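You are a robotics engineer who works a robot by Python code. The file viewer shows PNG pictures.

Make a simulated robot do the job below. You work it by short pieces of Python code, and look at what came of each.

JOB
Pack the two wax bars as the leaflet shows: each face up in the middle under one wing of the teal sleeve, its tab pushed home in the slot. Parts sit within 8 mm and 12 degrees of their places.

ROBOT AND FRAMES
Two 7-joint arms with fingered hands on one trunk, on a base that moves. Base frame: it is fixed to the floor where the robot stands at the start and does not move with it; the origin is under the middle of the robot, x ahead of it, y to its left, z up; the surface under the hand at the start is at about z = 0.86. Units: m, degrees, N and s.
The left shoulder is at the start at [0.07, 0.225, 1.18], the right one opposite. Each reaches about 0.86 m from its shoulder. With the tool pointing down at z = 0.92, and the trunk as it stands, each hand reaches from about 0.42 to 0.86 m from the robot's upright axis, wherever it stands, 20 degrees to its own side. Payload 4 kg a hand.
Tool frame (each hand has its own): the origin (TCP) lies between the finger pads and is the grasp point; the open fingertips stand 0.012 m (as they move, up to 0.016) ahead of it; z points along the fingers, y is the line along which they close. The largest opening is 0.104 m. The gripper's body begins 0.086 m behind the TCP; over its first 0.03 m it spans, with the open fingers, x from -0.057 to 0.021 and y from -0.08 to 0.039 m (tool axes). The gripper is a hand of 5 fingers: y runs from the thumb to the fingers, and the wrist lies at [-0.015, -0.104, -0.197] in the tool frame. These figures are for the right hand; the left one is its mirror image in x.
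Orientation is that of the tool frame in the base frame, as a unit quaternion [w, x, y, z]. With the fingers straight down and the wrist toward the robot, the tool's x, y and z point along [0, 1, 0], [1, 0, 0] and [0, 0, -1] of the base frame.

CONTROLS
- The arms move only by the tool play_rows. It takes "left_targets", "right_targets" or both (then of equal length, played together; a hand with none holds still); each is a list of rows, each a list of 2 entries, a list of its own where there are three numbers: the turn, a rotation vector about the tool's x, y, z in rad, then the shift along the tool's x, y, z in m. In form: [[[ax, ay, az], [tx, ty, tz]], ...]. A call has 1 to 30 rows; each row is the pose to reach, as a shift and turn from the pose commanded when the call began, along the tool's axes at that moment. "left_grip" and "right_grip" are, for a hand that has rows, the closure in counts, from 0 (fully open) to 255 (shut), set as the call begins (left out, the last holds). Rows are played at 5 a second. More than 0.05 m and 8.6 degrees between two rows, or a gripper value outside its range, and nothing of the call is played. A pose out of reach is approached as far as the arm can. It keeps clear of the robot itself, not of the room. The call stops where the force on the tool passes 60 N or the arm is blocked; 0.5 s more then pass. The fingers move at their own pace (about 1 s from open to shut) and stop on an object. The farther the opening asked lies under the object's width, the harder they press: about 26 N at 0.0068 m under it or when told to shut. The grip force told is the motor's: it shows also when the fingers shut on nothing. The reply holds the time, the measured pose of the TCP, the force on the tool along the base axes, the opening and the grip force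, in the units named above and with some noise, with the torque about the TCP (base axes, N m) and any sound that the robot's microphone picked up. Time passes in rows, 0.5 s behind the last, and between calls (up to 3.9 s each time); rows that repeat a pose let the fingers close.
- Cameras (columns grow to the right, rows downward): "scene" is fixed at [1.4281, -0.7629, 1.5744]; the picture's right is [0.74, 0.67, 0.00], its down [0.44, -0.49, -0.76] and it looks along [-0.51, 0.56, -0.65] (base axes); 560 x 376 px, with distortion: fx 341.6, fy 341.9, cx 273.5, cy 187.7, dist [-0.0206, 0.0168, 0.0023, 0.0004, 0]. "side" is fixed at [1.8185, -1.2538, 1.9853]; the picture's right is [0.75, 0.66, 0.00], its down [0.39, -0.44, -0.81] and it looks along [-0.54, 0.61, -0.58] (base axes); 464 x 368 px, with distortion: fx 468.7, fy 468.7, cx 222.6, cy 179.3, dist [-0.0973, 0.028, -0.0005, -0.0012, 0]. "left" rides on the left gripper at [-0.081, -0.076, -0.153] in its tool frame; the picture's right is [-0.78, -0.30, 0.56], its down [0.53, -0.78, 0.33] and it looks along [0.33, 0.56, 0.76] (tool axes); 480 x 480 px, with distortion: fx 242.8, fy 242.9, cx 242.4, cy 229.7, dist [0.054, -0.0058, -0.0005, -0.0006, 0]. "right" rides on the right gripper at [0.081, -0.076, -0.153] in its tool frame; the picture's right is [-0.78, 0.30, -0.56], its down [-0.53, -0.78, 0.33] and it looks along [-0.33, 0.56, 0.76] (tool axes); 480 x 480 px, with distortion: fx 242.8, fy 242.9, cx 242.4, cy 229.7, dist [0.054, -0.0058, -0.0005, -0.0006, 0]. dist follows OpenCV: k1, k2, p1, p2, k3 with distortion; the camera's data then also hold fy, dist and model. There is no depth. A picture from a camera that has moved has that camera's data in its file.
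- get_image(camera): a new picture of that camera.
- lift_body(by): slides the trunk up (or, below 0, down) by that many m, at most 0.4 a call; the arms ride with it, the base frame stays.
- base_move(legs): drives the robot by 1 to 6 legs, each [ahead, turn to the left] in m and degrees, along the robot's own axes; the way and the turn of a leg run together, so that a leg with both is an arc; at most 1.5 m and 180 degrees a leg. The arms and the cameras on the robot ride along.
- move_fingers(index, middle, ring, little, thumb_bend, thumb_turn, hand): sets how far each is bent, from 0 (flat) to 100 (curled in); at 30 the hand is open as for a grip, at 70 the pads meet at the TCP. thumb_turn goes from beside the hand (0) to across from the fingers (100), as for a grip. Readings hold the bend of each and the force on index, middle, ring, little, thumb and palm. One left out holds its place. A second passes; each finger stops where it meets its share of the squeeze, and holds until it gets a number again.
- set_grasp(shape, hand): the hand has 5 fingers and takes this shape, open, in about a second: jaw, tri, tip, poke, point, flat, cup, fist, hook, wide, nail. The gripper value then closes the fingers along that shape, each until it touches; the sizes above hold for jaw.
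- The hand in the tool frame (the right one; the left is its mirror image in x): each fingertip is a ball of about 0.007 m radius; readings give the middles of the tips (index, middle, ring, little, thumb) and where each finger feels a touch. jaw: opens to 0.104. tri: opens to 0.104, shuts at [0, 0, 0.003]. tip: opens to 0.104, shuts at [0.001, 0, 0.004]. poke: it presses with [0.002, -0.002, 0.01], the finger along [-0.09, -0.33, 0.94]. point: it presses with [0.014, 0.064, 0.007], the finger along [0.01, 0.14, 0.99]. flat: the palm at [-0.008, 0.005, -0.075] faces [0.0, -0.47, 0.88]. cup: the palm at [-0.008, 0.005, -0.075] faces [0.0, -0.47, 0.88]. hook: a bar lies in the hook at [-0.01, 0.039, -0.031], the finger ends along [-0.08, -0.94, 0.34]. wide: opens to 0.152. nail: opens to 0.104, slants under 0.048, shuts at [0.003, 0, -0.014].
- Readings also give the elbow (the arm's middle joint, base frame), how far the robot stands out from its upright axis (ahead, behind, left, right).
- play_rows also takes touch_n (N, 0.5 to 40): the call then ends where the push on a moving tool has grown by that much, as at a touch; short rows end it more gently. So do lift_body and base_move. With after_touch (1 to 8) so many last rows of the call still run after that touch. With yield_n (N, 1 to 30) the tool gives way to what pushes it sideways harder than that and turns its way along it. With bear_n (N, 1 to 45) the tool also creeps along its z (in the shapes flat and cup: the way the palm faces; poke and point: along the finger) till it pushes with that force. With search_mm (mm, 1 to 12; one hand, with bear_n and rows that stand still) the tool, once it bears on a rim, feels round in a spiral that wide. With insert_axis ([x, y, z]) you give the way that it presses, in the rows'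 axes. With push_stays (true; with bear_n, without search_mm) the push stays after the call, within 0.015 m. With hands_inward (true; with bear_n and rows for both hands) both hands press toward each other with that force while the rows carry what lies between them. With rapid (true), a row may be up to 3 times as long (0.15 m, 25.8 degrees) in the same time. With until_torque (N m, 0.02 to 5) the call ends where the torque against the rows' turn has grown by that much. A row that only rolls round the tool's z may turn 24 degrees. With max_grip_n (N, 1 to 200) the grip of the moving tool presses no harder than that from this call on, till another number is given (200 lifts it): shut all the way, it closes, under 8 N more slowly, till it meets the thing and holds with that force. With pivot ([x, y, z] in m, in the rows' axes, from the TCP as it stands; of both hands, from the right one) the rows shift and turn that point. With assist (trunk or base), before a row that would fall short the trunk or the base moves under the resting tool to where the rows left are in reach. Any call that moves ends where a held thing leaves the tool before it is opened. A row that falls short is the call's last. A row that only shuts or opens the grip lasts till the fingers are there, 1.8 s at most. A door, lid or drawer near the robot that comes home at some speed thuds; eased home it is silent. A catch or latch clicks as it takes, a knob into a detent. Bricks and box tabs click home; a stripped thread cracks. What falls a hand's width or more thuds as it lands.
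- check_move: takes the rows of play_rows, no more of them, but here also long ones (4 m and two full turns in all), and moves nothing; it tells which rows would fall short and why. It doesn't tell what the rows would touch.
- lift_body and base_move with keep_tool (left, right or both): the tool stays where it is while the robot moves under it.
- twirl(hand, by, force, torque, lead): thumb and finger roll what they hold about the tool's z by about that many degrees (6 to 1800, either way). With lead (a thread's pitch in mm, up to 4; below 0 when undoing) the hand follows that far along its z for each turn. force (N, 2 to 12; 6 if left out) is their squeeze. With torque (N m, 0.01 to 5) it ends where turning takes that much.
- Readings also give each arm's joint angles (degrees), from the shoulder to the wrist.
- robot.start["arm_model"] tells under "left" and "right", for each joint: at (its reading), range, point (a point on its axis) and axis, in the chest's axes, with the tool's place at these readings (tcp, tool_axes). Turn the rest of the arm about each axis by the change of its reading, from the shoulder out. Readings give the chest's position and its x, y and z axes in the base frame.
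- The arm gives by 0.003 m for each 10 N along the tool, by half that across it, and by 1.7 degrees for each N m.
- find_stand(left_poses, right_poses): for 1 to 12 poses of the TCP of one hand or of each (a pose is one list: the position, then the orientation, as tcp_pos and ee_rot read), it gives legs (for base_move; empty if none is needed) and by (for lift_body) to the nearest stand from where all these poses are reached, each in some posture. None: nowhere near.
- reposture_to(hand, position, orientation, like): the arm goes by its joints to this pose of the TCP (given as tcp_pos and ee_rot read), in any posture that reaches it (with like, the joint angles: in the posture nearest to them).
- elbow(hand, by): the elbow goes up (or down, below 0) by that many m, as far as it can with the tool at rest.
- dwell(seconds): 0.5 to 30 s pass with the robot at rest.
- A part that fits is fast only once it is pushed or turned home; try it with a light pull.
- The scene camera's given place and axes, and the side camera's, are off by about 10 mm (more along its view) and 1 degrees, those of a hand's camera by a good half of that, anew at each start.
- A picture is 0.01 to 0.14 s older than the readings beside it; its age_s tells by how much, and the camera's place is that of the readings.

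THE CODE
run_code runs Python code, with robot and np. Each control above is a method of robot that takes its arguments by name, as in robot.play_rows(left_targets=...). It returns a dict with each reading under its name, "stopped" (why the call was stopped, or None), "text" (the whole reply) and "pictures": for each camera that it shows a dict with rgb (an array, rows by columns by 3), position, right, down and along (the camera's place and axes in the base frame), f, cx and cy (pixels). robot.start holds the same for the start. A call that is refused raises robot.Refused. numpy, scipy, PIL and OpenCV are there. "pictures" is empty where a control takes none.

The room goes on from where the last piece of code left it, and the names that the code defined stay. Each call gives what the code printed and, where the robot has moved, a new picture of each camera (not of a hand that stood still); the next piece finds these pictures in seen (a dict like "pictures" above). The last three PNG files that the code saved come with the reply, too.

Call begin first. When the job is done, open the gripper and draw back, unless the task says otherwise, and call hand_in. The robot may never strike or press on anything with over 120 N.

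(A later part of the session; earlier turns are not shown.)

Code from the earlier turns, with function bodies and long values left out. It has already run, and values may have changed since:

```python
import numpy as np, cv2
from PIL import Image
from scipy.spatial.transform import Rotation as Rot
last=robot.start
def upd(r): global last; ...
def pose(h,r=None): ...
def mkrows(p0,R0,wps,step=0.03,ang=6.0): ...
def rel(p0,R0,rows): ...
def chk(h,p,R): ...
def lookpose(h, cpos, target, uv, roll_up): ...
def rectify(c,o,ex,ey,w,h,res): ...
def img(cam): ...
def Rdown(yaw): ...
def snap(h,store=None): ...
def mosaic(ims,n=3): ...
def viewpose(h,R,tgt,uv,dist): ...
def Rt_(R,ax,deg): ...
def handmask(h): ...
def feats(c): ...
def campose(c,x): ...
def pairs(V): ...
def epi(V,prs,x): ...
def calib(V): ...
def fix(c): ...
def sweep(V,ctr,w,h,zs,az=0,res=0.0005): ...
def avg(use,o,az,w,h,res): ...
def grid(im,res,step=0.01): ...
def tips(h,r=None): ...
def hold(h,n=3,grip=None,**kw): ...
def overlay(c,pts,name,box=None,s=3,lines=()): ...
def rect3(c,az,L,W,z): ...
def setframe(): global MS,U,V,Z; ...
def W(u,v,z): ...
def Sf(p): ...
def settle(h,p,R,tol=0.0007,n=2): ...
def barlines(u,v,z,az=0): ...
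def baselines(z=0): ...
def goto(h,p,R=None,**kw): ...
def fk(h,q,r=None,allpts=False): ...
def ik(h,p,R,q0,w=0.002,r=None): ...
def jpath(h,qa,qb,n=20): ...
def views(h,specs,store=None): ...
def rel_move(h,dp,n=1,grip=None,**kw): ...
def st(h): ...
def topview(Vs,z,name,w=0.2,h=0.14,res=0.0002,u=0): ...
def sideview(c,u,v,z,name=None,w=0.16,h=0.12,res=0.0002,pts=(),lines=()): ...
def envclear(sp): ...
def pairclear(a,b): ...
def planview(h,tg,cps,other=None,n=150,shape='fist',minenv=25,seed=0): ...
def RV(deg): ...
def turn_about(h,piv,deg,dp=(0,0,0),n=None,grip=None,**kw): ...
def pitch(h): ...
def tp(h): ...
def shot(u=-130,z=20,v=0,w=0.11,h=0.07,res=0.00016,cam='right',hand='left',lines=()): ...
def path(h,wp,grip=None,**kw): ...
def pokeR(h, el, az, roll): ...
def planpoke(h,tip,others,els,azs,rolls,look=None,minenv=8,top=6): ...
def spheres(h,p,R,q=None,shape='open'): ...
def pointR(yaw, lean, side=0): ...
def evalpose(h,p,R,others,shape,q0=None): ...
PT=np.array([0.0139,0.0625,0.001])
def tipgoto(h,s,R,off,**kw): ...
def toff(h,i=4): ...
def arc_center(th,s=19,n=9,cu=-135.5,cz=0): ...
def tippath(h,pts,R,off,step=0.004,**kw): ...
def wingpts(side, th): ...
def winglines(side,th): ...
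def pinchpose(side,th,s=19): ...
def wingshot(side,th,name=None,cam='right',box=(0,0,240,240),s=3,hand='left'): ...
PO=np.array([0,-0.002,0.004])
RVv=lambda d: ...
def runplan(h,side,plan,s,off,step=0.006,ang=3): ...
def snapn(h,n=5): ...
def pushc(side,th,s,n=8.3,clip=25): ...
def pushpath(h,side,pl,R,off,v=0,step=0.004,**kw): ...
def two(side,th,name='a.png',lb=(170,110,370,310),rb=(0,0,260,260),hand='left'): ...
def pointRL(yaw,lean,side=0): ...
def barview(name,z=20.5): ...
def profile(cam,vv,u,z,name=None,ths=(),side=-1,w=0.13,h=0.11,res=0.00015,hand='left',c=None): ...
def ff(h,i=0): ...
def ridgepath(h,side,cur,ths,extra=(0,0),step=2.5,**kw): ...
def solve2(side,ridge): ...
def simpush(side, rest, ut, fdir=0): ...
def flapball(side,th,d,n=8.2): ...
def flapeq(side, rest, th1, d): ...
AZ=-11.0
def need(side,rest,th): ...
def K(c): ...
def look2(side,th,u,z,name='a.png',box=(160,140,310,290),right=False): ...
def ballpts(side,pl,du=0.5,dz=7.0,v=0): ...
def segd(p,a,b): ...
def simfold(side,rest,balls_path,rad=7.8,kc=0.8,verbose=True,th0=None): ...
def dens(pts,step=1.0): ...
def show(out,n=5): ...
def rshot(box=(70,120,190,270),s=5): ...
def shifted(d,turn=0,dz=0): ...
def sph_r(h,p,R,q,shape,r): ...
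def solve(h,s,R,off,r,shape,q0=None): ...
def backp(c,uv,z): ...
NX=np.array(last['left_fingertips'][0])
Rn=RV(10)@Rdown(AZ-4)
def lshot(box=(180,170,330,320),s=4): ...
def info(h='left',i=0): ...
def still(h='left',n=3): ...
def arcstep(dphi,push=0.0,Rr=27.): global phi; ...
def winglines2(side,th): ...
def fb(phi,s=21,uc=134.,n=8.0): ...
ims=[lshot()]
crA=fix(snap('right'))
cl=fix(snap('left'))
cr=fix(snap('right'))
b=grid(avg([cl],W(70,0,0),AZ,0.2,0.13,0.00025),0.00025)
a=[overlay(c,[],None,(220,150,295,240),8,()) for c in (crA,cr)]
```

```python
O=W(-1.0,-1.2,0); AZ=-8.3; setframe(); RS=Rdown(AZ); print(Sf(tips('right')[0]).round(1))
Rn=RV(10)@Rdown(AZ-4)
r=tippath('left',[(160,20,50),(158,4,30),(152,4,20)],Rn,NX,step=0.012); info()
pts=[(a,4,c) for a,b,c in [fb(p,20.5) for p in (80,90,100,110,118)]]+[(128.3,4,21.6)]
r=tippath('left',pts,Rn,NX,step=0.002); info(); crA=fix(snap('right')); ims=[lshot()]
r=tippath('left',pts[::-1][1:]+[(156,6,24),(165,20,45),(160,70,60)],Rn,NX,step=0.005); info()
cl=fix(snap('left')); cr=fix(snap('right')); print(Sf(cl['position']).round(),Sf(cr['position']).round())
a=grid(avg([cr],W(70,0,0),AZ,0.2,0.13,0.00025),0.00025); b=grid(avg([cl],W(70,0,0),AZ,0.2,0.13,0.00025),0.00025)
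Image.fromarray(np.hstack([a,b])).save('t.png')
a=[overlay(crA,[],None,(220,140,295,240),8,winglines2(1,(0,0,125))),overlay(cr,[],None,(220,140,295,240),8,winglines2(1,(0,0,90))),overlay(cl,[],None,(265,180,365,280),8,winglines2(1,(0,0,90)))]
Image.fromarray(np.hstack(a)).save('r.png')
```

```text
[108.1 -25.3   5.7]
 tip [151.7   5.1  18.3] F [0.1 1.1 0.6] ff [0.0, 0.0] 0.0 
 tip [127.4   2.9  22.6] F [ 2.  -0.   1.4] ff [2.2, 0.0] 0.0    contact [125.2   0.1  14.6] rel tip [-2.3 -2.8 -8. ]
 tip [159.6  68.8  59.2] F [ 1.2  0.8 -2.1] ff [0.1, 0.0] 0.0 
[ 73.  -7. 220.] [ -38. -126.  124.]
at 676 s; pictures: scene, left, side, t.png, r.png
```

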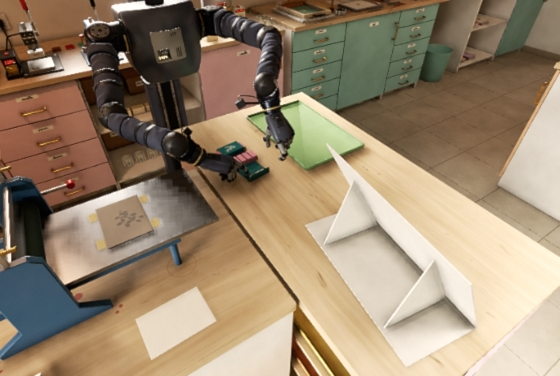

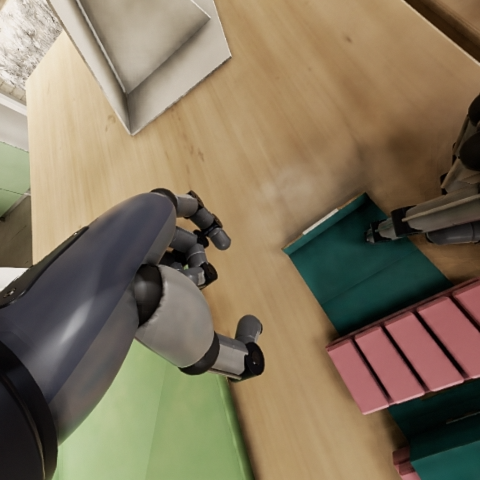

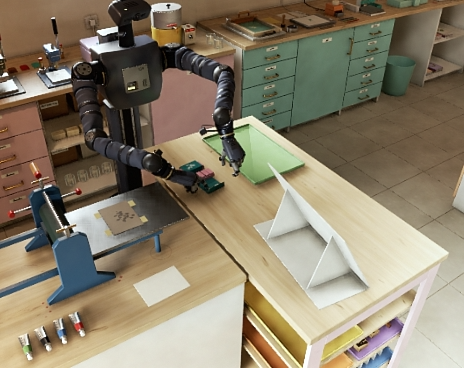

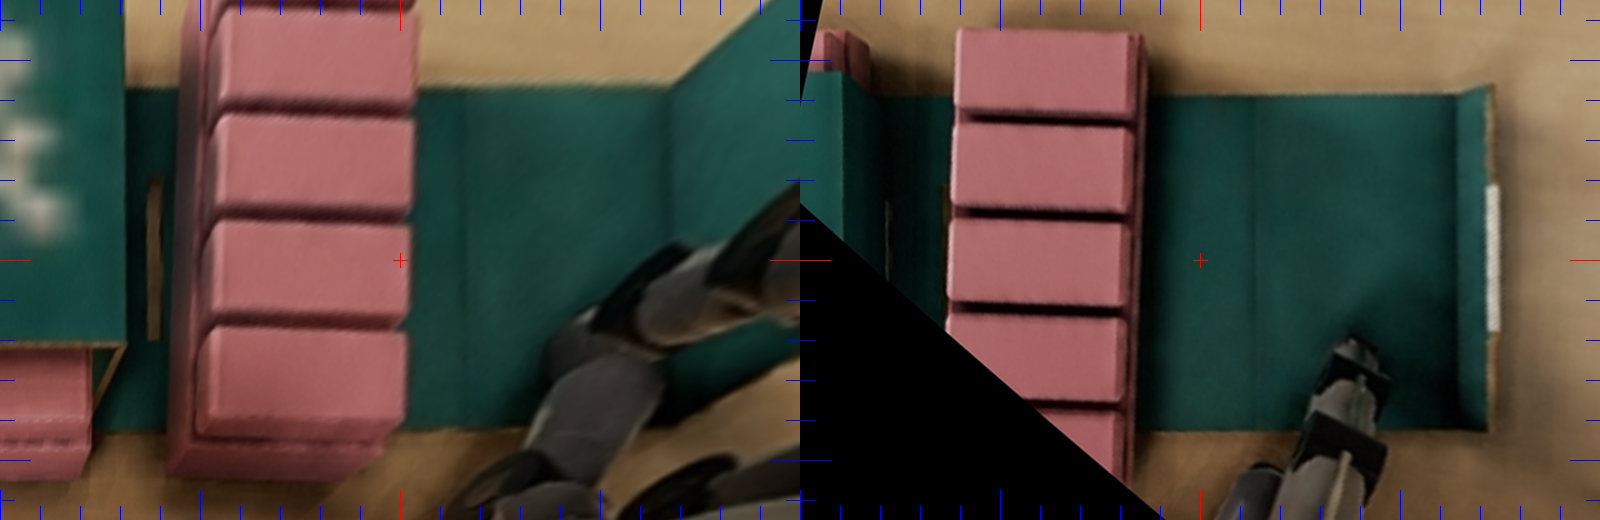

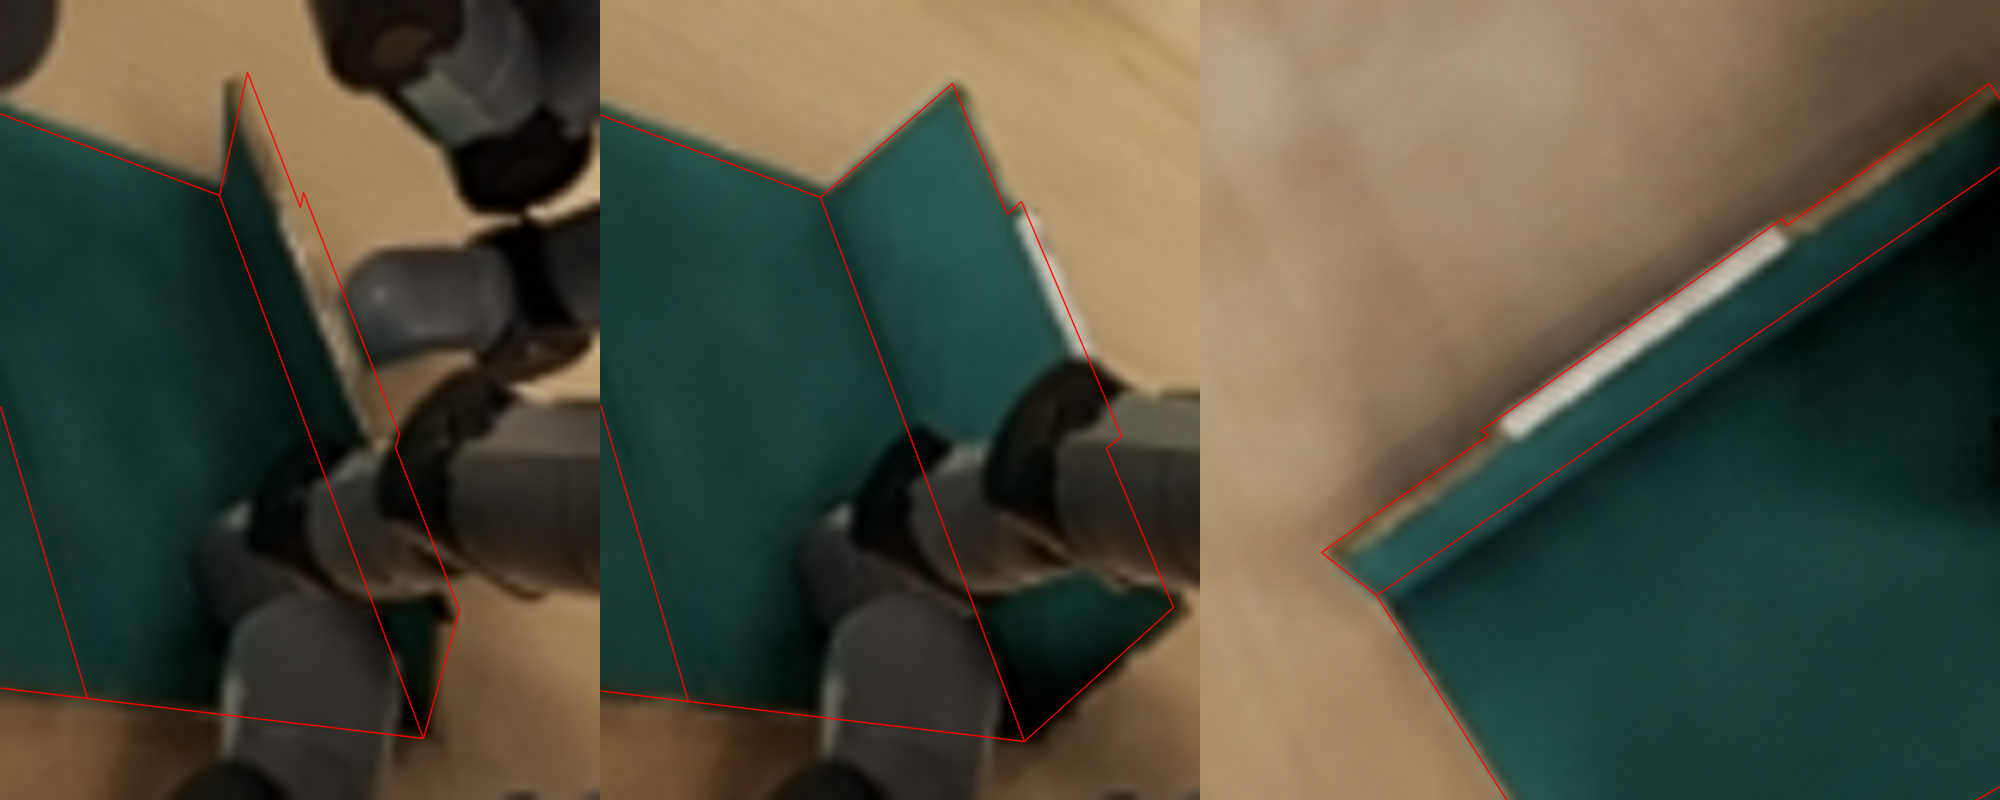

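```python
r_=last
def pinchR(pt,yaw): return RV(pt)@Rdown(AZ+yaw)
planP=[((0,0,90),0),((8,5,92),-10),((18,12,94),-22),((28,19,95),-32),((38,25,96),-38),((45,28,97),-42)]
for py,pl_ in((62,10),(75,20),(88,25)):
    Rp=pointR(py,pl_); qp,ep,_,sp,mp=solve('right',(-22,-26,33),Rp,PT,r_,'point')
    print('pin',py,pl_,'err',round(ep,1),qp.round(),'mg',round(mp.min()),'env',round(envclear(sp[:7])))
    for ny in (0,-15,-25):
        o=[]
        for th,pt in planP:
            pp=pinchpose(1,th,19); qn,en,_,sn,mn=solve('left',(pp[0],10,pp[1]),pinchR(pt,ny),PO,r_,'open')
            o.append((round(en),round(mn.min()),round(pairclear(sn,sp)),round(envclear(sn[:7]))))
        print('   yaw',ny,o)
print([pinchpose(1,th,19).round() for th,pt in planP])
```

```text
pin 62 10 err 0.0 [ 48.  32. -47.  91.  77. -64. -30.] mg 51 env 41
   yaw 0 [(0, 29, 41, 65), (0, 35, 18, 43), (0, 39, -3, 47), (0, 41, -7, 48), (0, 37, 0, 48), (0, 33, 9, 45)]
   yaw -15 [(0, 33, 35, 65), (0, 38, 16, 43), (0, 43, 3, 48), (0, 45, 7, 49), (0, 46, 21, 49), (0, 44, 32, 46)]
   yaw -25 [(0, 34, 40, 65), (0, 40, 24, 44), (0, 45, 15, 49), (0, 48, 21, 50), (0, 49, 35, 50), (0, 46, 46, 47)]
pin 75 20 err 0.0 [ 46.  28. -41.  77.  94. -67. -58.] mg 48 env 12
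   yaw 0 [(0, 29, 44, 65), (0, 35, 27, 43), (0, 39, 12, 47), (0, 41, 13, 48), (0, 37, 24, 48), (0, 33, 33, 45)]
   yaw -15 [(0, 33, 43, 65), (0, 38, 30, 43), (0, 43, 22, 48), (0, 45, 25, 49), (0, 46, 39, 49), (0, 44, 45, 46)]
   yaw -25 [(0, 34, 50, 65), (0, 40, 39, 44), (0, 45, 32, 49), (0, 48, 37, 50), (0, 49, 51, 50), (0, 46, 52, 47)]
pin 88 25 err 0.0 [ 51.  20. -37.  57. 101. -81. -78.] mg 34 env 1
   yaw 0 [(0, 29, 42, 65), (0, 35, 30, 43), (0, 39, 23, 47), (0, 41, 29, 48), (0, 37, 41, 48), (0, 33, 38, 45)]
   yaw -15 [(0, 33, 44, 65), (0, 38, 36, 43), (0, 43, 34, 48), (0, 45, 39, 49), (0, 46, 53, 49), (0, 44, 47, 46)]
   yaw -25 [(0, 34, 53, 65), (0, 40, 46, 44), (0, 45, 44, 49), (0, 48, 51, 50), (0, 49, 60, 50), (0, 46, 53, 47)]
[array([136.,  19.]), array([130.,  33.]), array([117.,  49.]), array([102.,  61.]), array([85., 68.]), array([73., 70.])]
at 676 s; pictures: none, as the robot has not moved
```

```python
r=rel_move('right',(0,0,10),3); r=rel_move('right',(0,-8,50),3)
Rh=pointR(75,16)
r=tipgoto('right',(-24,-28,60),Rh,PT,step=0.025)
r=tipgoto('right',(-24,-28,38),Rh,PT,step=0.006); info('right')
r=hold('right',10,bear_n=4,push_stays=True); info('right'); st('right')
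r=upd(robot.set_grasp(shape='tip',hand='left')); r=hold('left',6,grip=195); print(last['left_grip_width'],last['left_fingertips'])
cl=fix(snap('left')); cr=fix(snap('right'))
a=grid(avg([cr],W(70,0,0),AZ,0.2,0.13,0.00025),0.00025); b=grid(avg([cl],W(70,0,0),AZ,0.2,0.13,0.00025),0.00025)
Image.fromarray(np.hstack([a,b])).save('t.png')
```

```text
tip [-22.8 -29.8  40.6] F [ 0.7 -0.2 -0.6] ff [0.0, 0.1] 0.0 
 tip [-21.3 -23.5  32.5] F [-0.5 -0.8  4.2] ff [3.8, 0.0] 0.1    contact [-21.9 -23.1  26.7] rel tip [-0.5  0.4 -5.8]
right tcp [-24.2 -85.9  14.2] F [-0.5 -0.8  4.2] ff [3.8, 0.0, 0.0, 0.0, 0.1, 0.0] w 0.0 q [48.1, 28.1, -42.6, 78.9, 90.4, -68.3, -53.7]
0.0251 [[-0.0011, 0.0191, 0.0042], [0.0093, -0.004, -0.047], [0.0249, -0.0067, -0.0559], [0.0374, -0.0079, -0.0618], [0.0001, -0.0204, 0.0033]]
at 688 s; pictures: scene, right, left, side, t.png
```

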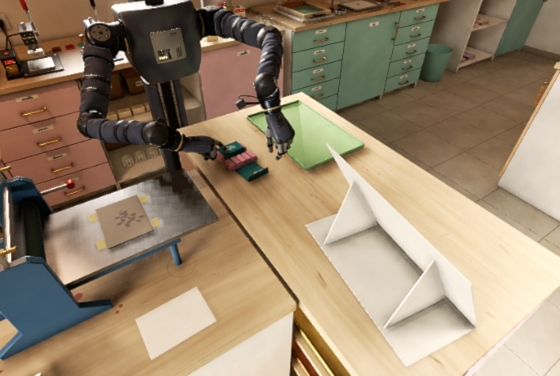

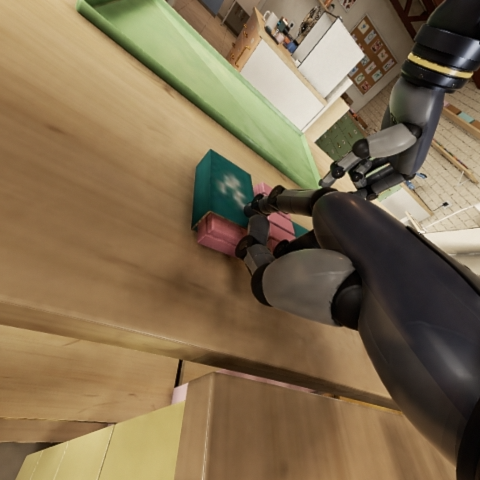

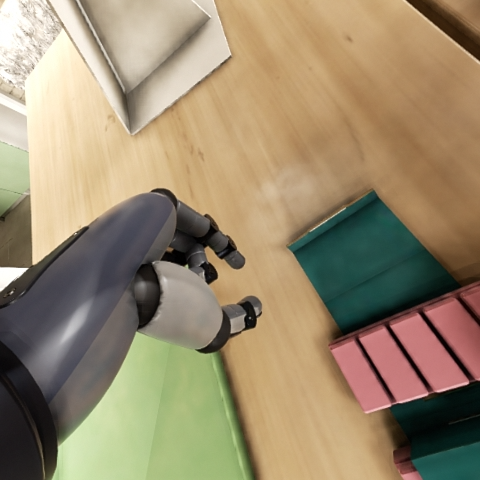

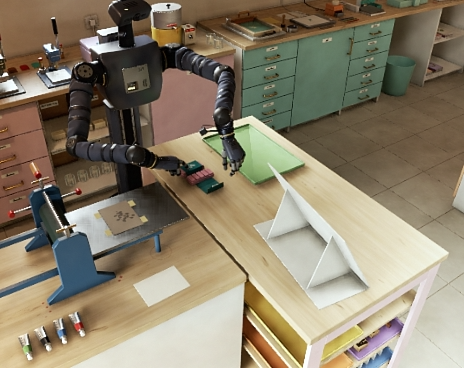

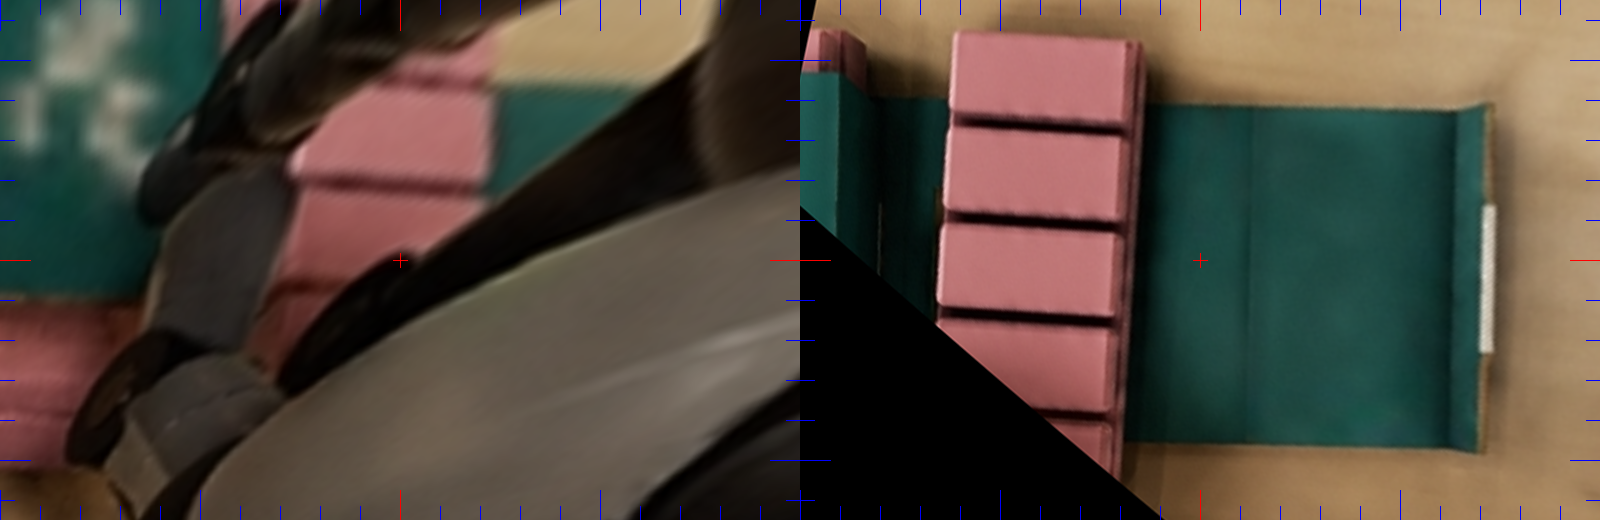

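```python
O=W(-1.0,-1.0,0); AZ=-9.5; setframe(); RS=Rdown(AZ)
Rp0=pinchR(0,-15)
r=tipgoto('left',(135,8,55),Rp0,PO,step=0.02)
r=tipgoto('left',(134.8,8,19),Rp0,PO,step=0.006); print(Sf(tips('left')[[0,4]]).round(1)); st('left'); ims=[lshot((180,200,330,350))]
r=hold('left',10,grip=255,max_grip_n=2.5); print(Sf(tips('left')[[0,4]]).round(1)); st('left'); toff('left',0); toff('left',4); ims.append(lshot((180,200,330,350)))
Image.fromarray(np.hstack(ims)).save('l.png'); info('right')
```

```text
[[154.9  -1.1  19. ]
 [117.1  10.1  19.9]]
left tcp [136.8   4.8  23.2] F [-0.3 -0.1 -0.4] ff [0.0, 0.1, 0.0, 0.0, 0.1, 0.0] w 0.0251 q [85.0, 9.7, -99.2, 53.1, 66.3, -49.8, 45.4]
[[140.6   3.2  19.3]
 [128.2   6.8  20.7]]
left tcp [136.8   5.2  23.3] F [0.3 0.5 0.6] ff [4.0, 0.0, 0.0, 0.1, 3.4, 0.0] w 0.0 q [85.0, 9.8, -99.2, 53.2, 66.3, -49.8, 45.4]
   contact [135.8   2.8  18.1] rel tip [-4.8 -0.4 -1.2]
   contact [134.3   7.   20.1] rel tip [ 6.2  0.2 -0.6]
 tip [-20.8 -23.1  32.9] F [ 0.1 -1.1  4.5] ff [4.0, 0.0] 0.0    contact [-20.4 -23.6  29.1] rel tip [ 0.4 -0.5 -3.8]
at 694 s; pictures: scene, left, side, l.png
```

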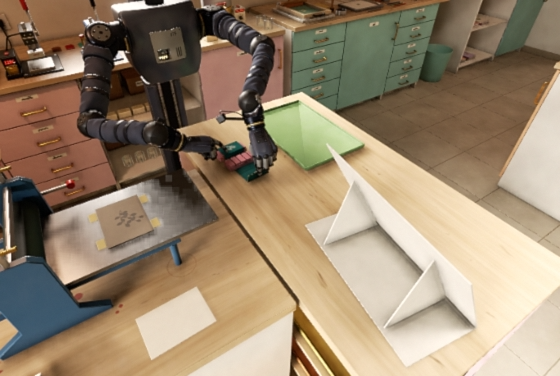

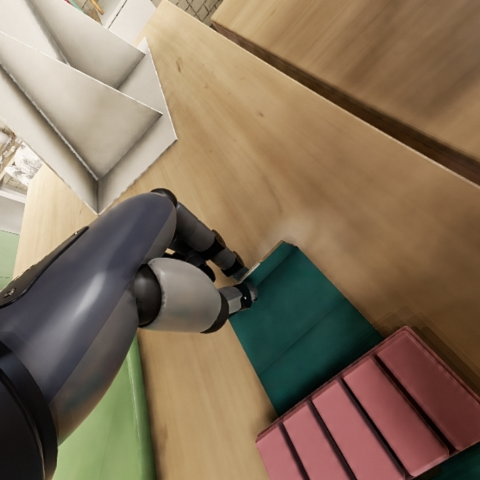

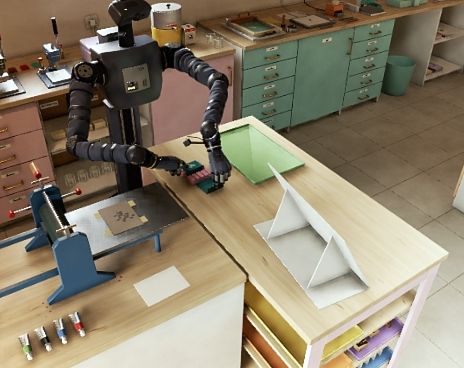

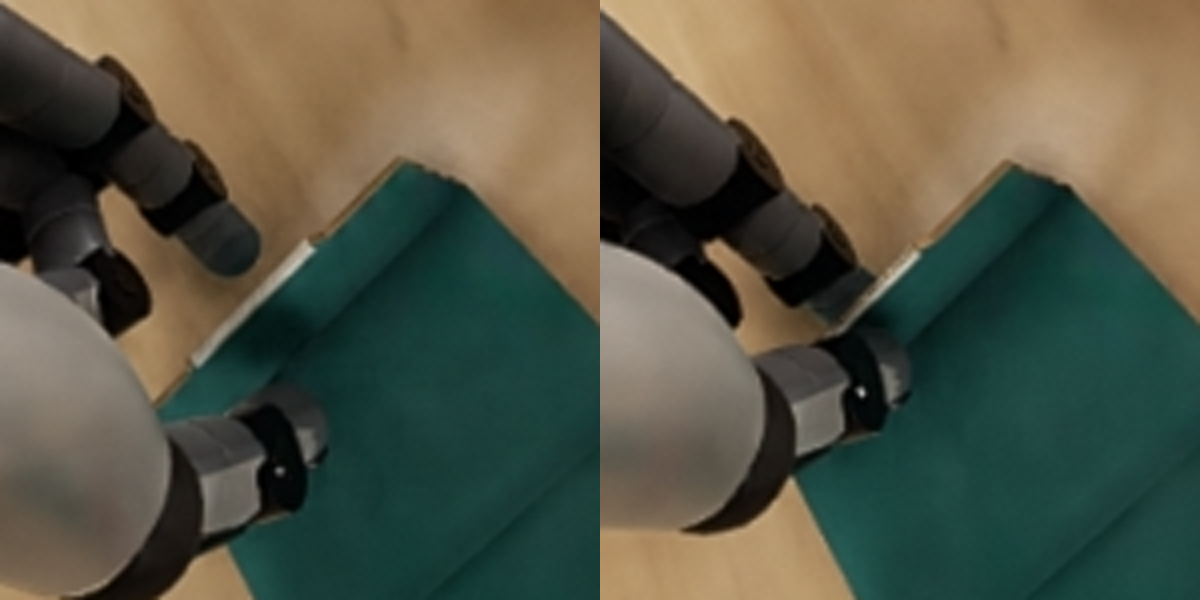

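```python
def swing(plan,yaw=-15,s=19.5,du=-1.3,v=6):
    w=[]
    for th,pt in plan:
        pp=pinchpose(1,th,s); R=pinchR(pt,yaw); w.append((W(pp[0]+du,v,pp[1])-R@PO,R))
    return goto('left',w[-1][0],w[-1][1],via=w[:-1],step=0.005,ang=3)
oth=[spheres('right',*pose('right'),last['right_joint angles'],'point')]
planP=[((4,3,92),-8),((9,6,94),-17),((18,13,96),-29),((28,20,97),-39),((38,26,98),-46),((46,29,98),-50)]
for th,pt in planP:
    pp=pinchpose(1,th,19.5); R=pinchR(pt,-15); print(th,pp.round(),[np.round(a) for a in evalpose('left',W(pp[0],6,pp[1])-R@PO,R,oth,'open')])
r=swing(planP[:3]); st('left'); toff('left',0); toff('left',4); info('right')
cl=fix(snap('left')); overlay(cl,[],'l.png',(160,180,400,420),4,winglines2(1,planP[2][0]))
```

```text
(4, 3, 92) [133.  27.] [array([  85.,   14., -101.,   64.,   52.,  -49.,   58.]), np.float64(0.0), np.float64(0.0), np.int64(16), np.int64(20), np.int64(37)]
(9, 6, 94) [128.  35.] [array([ 83.,  17., -98.,  73.,  34., -51.,  70.]), np.float64(0.0), np.float64(0.0), np.int64(18), np.int64(8), np.int64(40)]
(18, 13, 96) [116.  50.] [array([ 78.,  21., -95.,  84.,  12., -58.,  79.]), np.float64(0.0), np.float64(0.0), np.int64(-4), np.int64(8), np.int64(44)]
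(28, 20, 97) [100.  61.] [array([ 75.,  22., -96.,  90.,  -3., -64.,  86.]), np.float64(0.0), np.float64(0.0), np.int64(1), np.int64(22), np.int64(45)]
(38, 26, 98) [83. 68.] [array([  74.,   23., -100.,   95.,  -13.,  -69.,   91.]), np.float64(0.0), np.float64(0.0), np.int64(3), np.int64(38), np.int64(46)]
(46, 29, 98) [71. 70.] [array([  74.,   23., -102.,   97.,  -18.,  -73.,   94.]), np.float64(0.0), np.float64(0.0), np.int64(4), np.int64(31), np.int64(42)]
left tcp [113.5   5.7  52.7] F [ 0.8 -0.1 -0.4] ff [4.2, 0.0, 0.0, 0.0, 3.2, 0.0] w 0.0 q [84.8, 19.7, -105.7, 83.8, 15.4, -56.1, 87.8]
   contact [115.5   2.2  48.4] rel tip [-3.2 -1.6 -2.6]
   contact [112.7   7.5  49.7] rel tip [5.6 0.1 3.4]
 tip [-19.3 -23.4  30. ] F [-0.1 -0.3  4.7] ff [4.5, 0.1] 0.1    contact [-19.  -23.4  26.2] rel tip [ 0.3 -0.  -3.8]
at 697 s; pictures: scene, right, left, side, l.png
```

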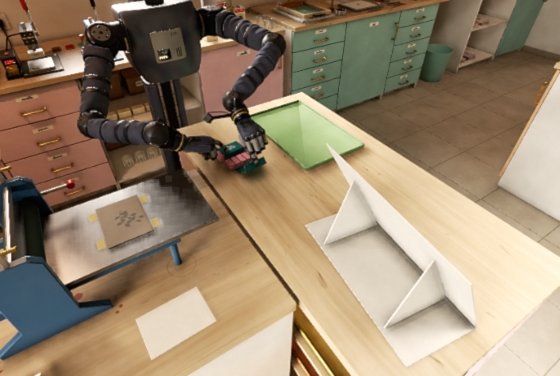

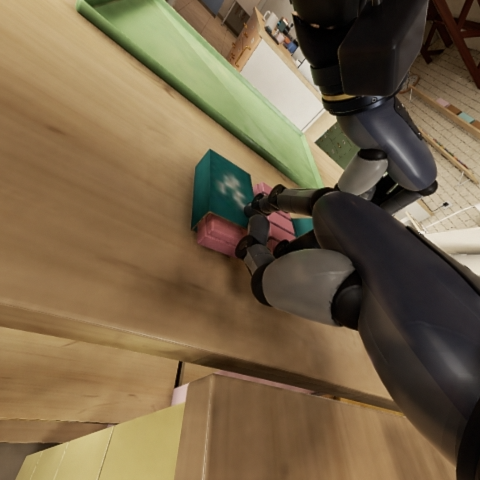

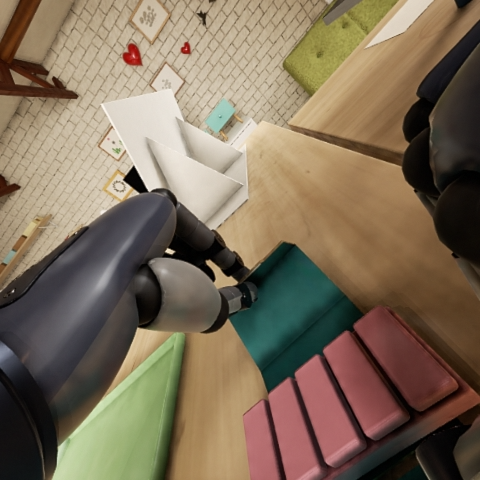

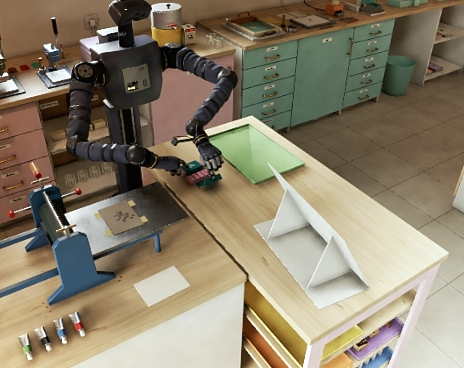

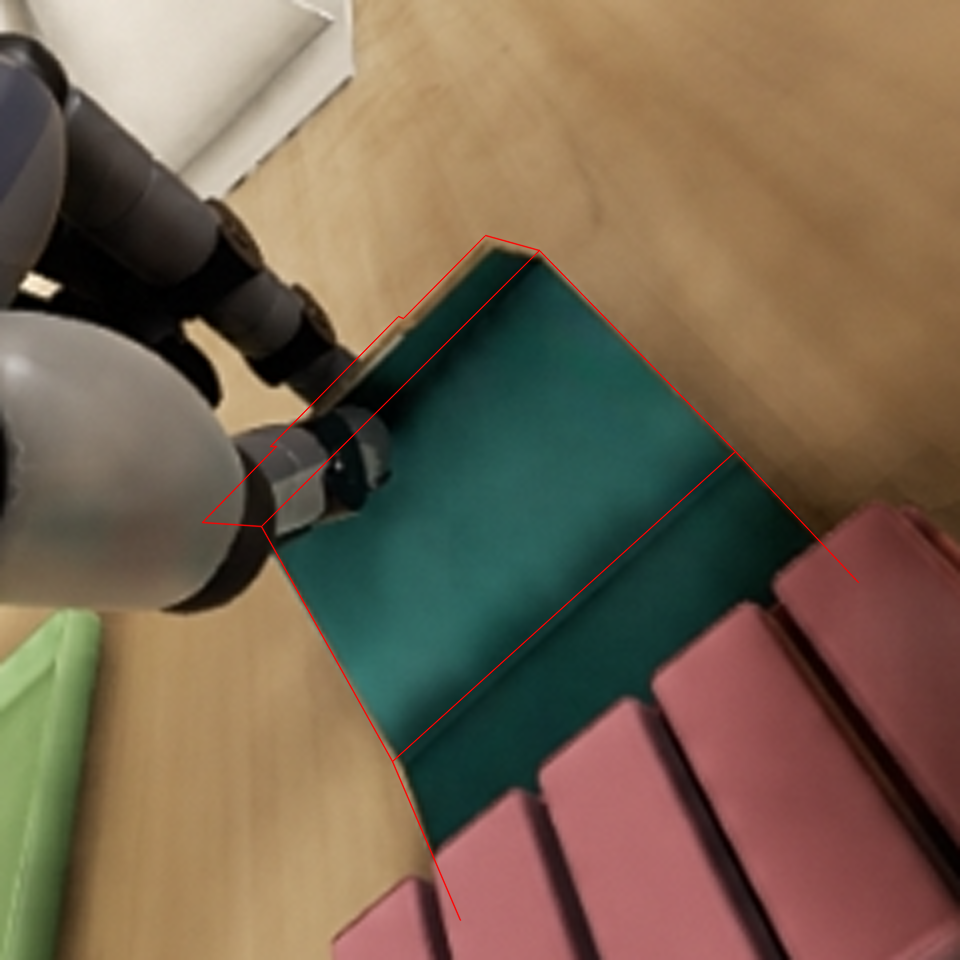

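```python
r=swing(planP[3:]); st('left'); toff('left',0); toff('left',4); info('right')
cl=fix(snap('left')); overlay(cl,[],'l.png',(160,180,400,420),4,winglines2(1,planP[-1][0]))
```

```text
left tcp [69.   3.9 75.9] F [-0.1  0.2 -1.4] ff [3.0, 0.0, 0.0, 0.1, 3.6, 0.1] w 0.0 q [80.1, 21.5, -110.2, 97.2, -14.9, -75.1, 100.2]
   contact [72.8  1.1 71.9] rel tip [-1.6 -0.9 -4.2]
   contact [69.7  6.2 71.1] rel tip [3.5 0.1 4.4]
 tip [-18.8 -23.   30.2] F [-1.4  0.5  3.9] ff [4.2, 0.1] 0.0    contact [-18.9 -24.2  24.1] rel tip [-0.1 -1.3 -6.1]
at 700 s; pictures: scene, left, side, l.png
```

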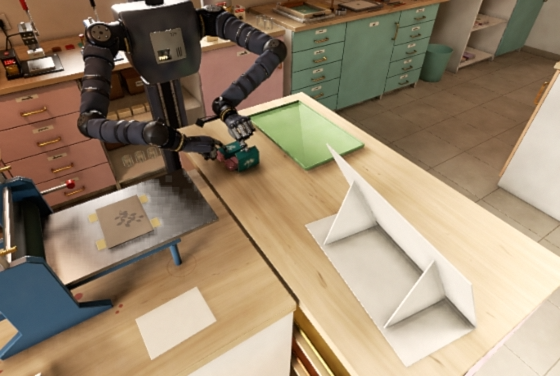

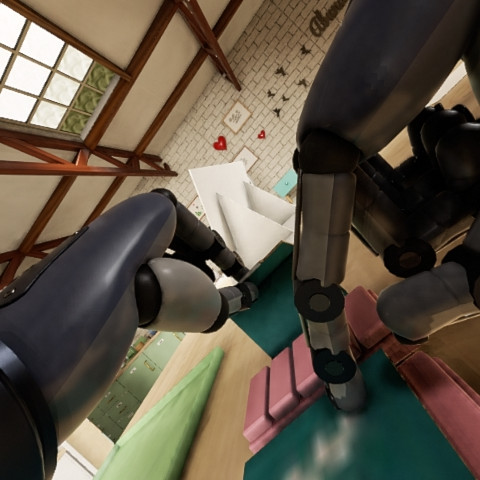

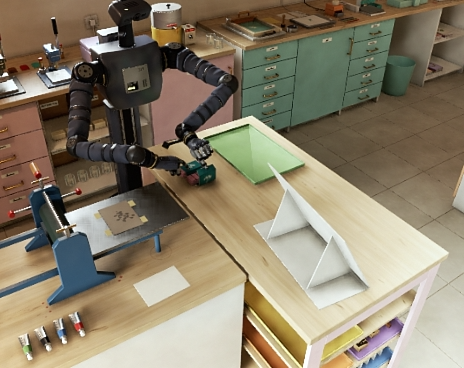

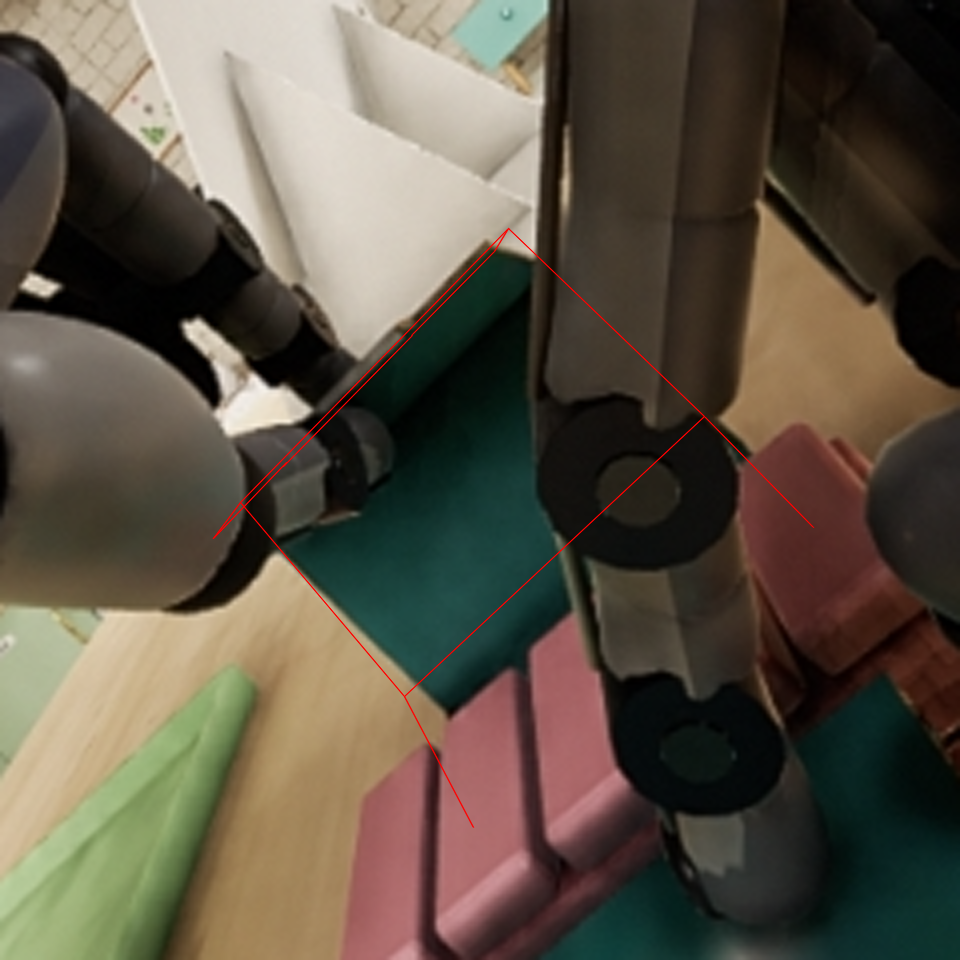

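```python
r=swing([((33,50,60),-50),((40,38,65),-50),((46,29,68),-50)]); st('left'); info('right')
cl1=fix(snap('left')); a=overlay(cl1,[],None,(160,180,400,420),3,winglines2(1,(46,29,68)))
r=swing([((40,30,70),-48),((30,32,74),-44),((20,33,76),-39)]); st('left')
cl2=fix(snap('left')); b=overlay(cl2,[],None,(160,180,400,420),3,winglines2(1,(20,33,76)))
Image.fromarray(np.hstack([a,b])).save('l.png')
r=hold('left',6,grip=195); st('left')
p,R=pose('left'); r=goto('left',p-R[:,2]*0.03+V*0.01,R,step=0.008)
r=goto('left',W(100,60,120),pinchR(-20,-20),step=0.02); st('left')
```

```text
left tcp [71.1  6.8 83.3] F [ 1.5 -0.3 -1.5] ff [2.9, 0.1, 0.0, 0.0, 3.9, 0.0] w 0.0 q [80.8, 22.1, -109.6, 97.6, -14.2, -74.6, 99.5]
 tip [-20.8 -22.6  32.3] F [-0.6 -0.8  4.8] ff [5.2, 0.0] 0.0    contact [-20.8 -22.7  28.5] rel tip [-0.  -0.  -3.8]
left tcp [100.2   6.2  69.2] F [ 0.1 -0.5 -0.1] ff [3.8, 0.0, 0.1, 0.0, 3.3, 0.0] w 0.0 q [83.4, 21.1, -106.9, 90.9, 0.5, -64.5, 95.1]
left tcp [99.4  5.9 68.9] F [0.3 0.9 0.6] ff [0.1, 0.0, 0.0, 0.1, 0.0, 0.1] w 0.0255 q [83.3, 21.1, -106.9, 90.9, 0.4, -64.5, 95.2]
left tcp [ 99.1  59.9 119.6] F [-0.4 -0.5  0.3] ff [0.0, 0.0, 0.1, 0.0, 0.0, 0.0] w 0.0255 q [97.8, 30.0, -107.4, 91.5, 39.9, -49.4, 70.3]
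at 707 s; pictures: scene, right, left, side, l.png
```

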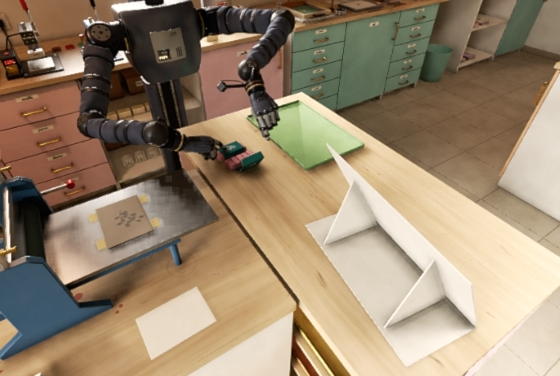

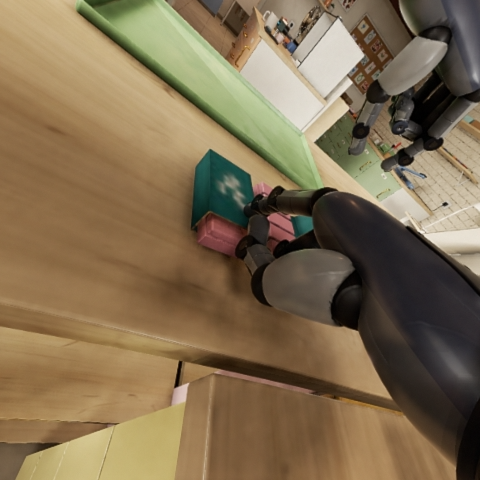

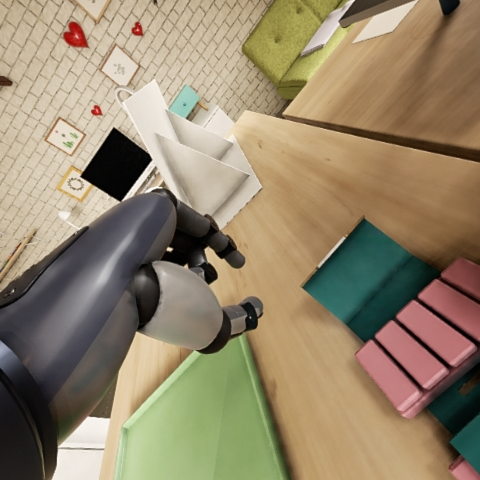

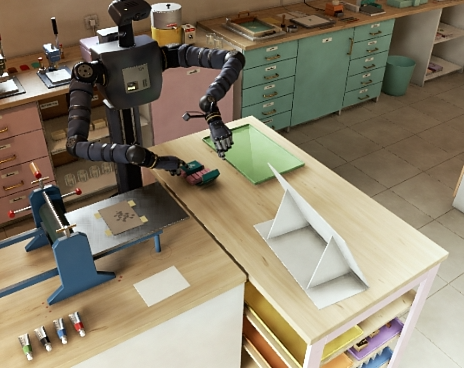

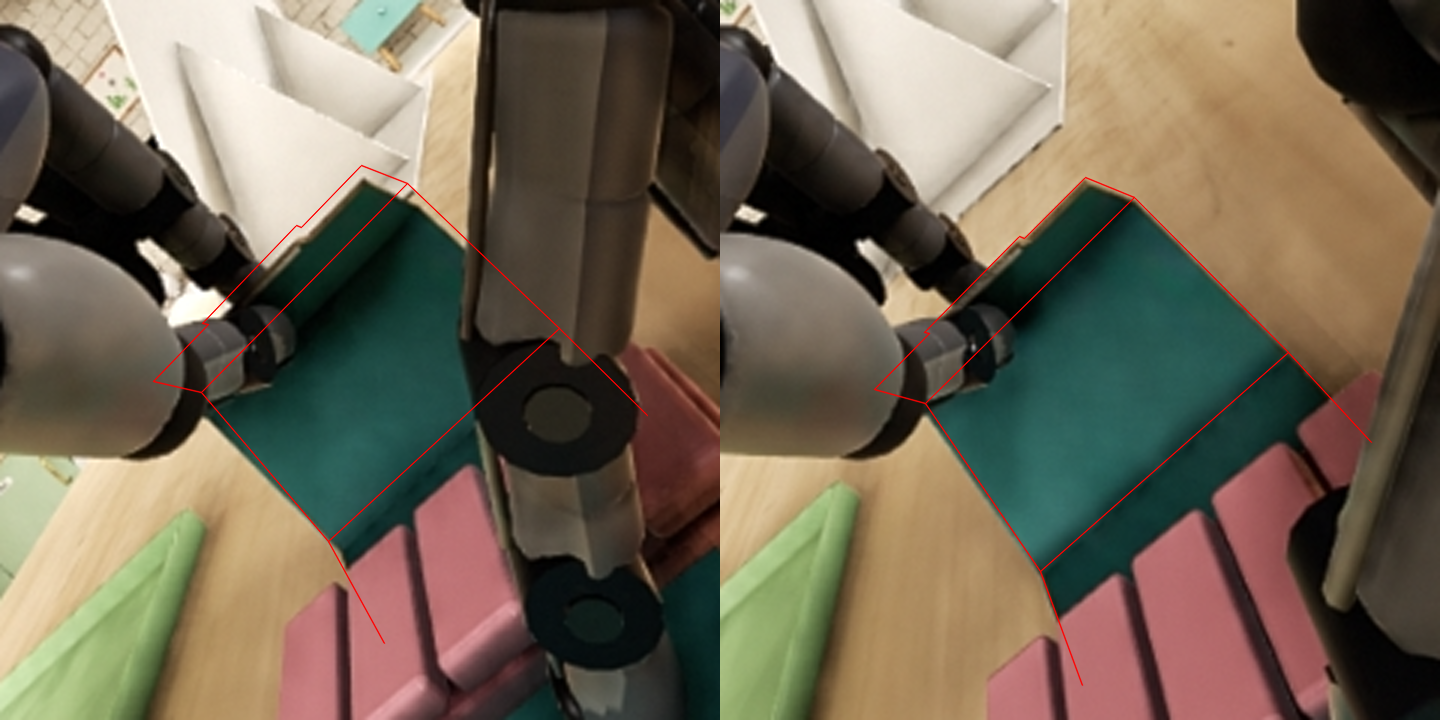

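```python
tg=W(105,0,30)
oth=spheres('right',*pose('right'),last['right_joint angles'],'point')
res=planview('left',tg,[W(u,v,z) for u in (60,80,100) for v in (130,160,190) for z in (80,100,130)],other=oth,n=120,shape='open')
```

```text
126 tcp [206.  41.  84.] q [  91.   18. -121.   45.    8.   29.   28.] (294, 110) cam [ 60. 160. 100.] env 58 oth 134 mg 26
126 tcp [188.  52. 121.] q [  85.   23. -108.   42.   15.   46.   19.] (364, 140) cam [ 60. 190. 100.] env 54 oth 143 mg 39
125 tcp [194.  -3. 110.] q [  87.   17. -111.   45.   11.   33.   19.] (364, 140) cam [ 60. 130. 100.] env 55 oth 109 mg 36
124 tcp [180.  47. 130.] q [  85.   25. -106.   46.   13.   45.   14.] (364, 140) cam [ 60. 190. 100.] env 53 oth 133 mg 41
at 707 s; pictures: none, as the robot has not moved
```

```python
t=res[1]
p0,R0=pose('left')
for f in (0.33,0.66):
    Rm=R0@Rot.from_rotvec(Rot.from_matrix(R0.T@t[2]).as_rotvec()*f).as_matrix(); pm=p0+(t[1]-p0)*f+Z*0.03
    print([np.round(a) for a in evalpose('left',pm,Rm,[oth],'open')])
Rm=R0@Rot.from_rotvec(Rot.from_matrix(R0.T@t[2]).as_rotvec()*0.5).as_matrix()
r=goto('left',t[1],t[2],via=[((p0+t[1])/2+Z*0.035,Rm)],step=0.025,ang=6); st('left')
VIEWL=(t[1],t[2])
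cl=fix(snap('left'))
profile('left',42,80,35,'a.png',[(15,30,75)],side=1,w=0.16,h=0.11,res=0.00015,c=cl)
```

```text
[array([  98.,   35., -109.,   89.,   25.,  -26.,   58.]), np.float64(0.0), np.float64(0.0), np.int64(120), np.int64(134), np.int64(38)]
[array([  90.,   35., -104.,   76.,   14.,    5.,   41.]), np.float64(0.0), np.float64(0.0), np.int64(118), np.int64(152), np.int64(43)]
left tcp [189.9  53.4 120.6] F [ 0.5 -0.   0.4] ff [0.0, 0.1, 0.0, 0.1, 0.0, 0.0] w 0.0255 q [80.7, 23.6, -95.7, 40.9, 0.0, 46.1, 25.6]
at 711 s; pictures: scene, right, left, side, a.png
```

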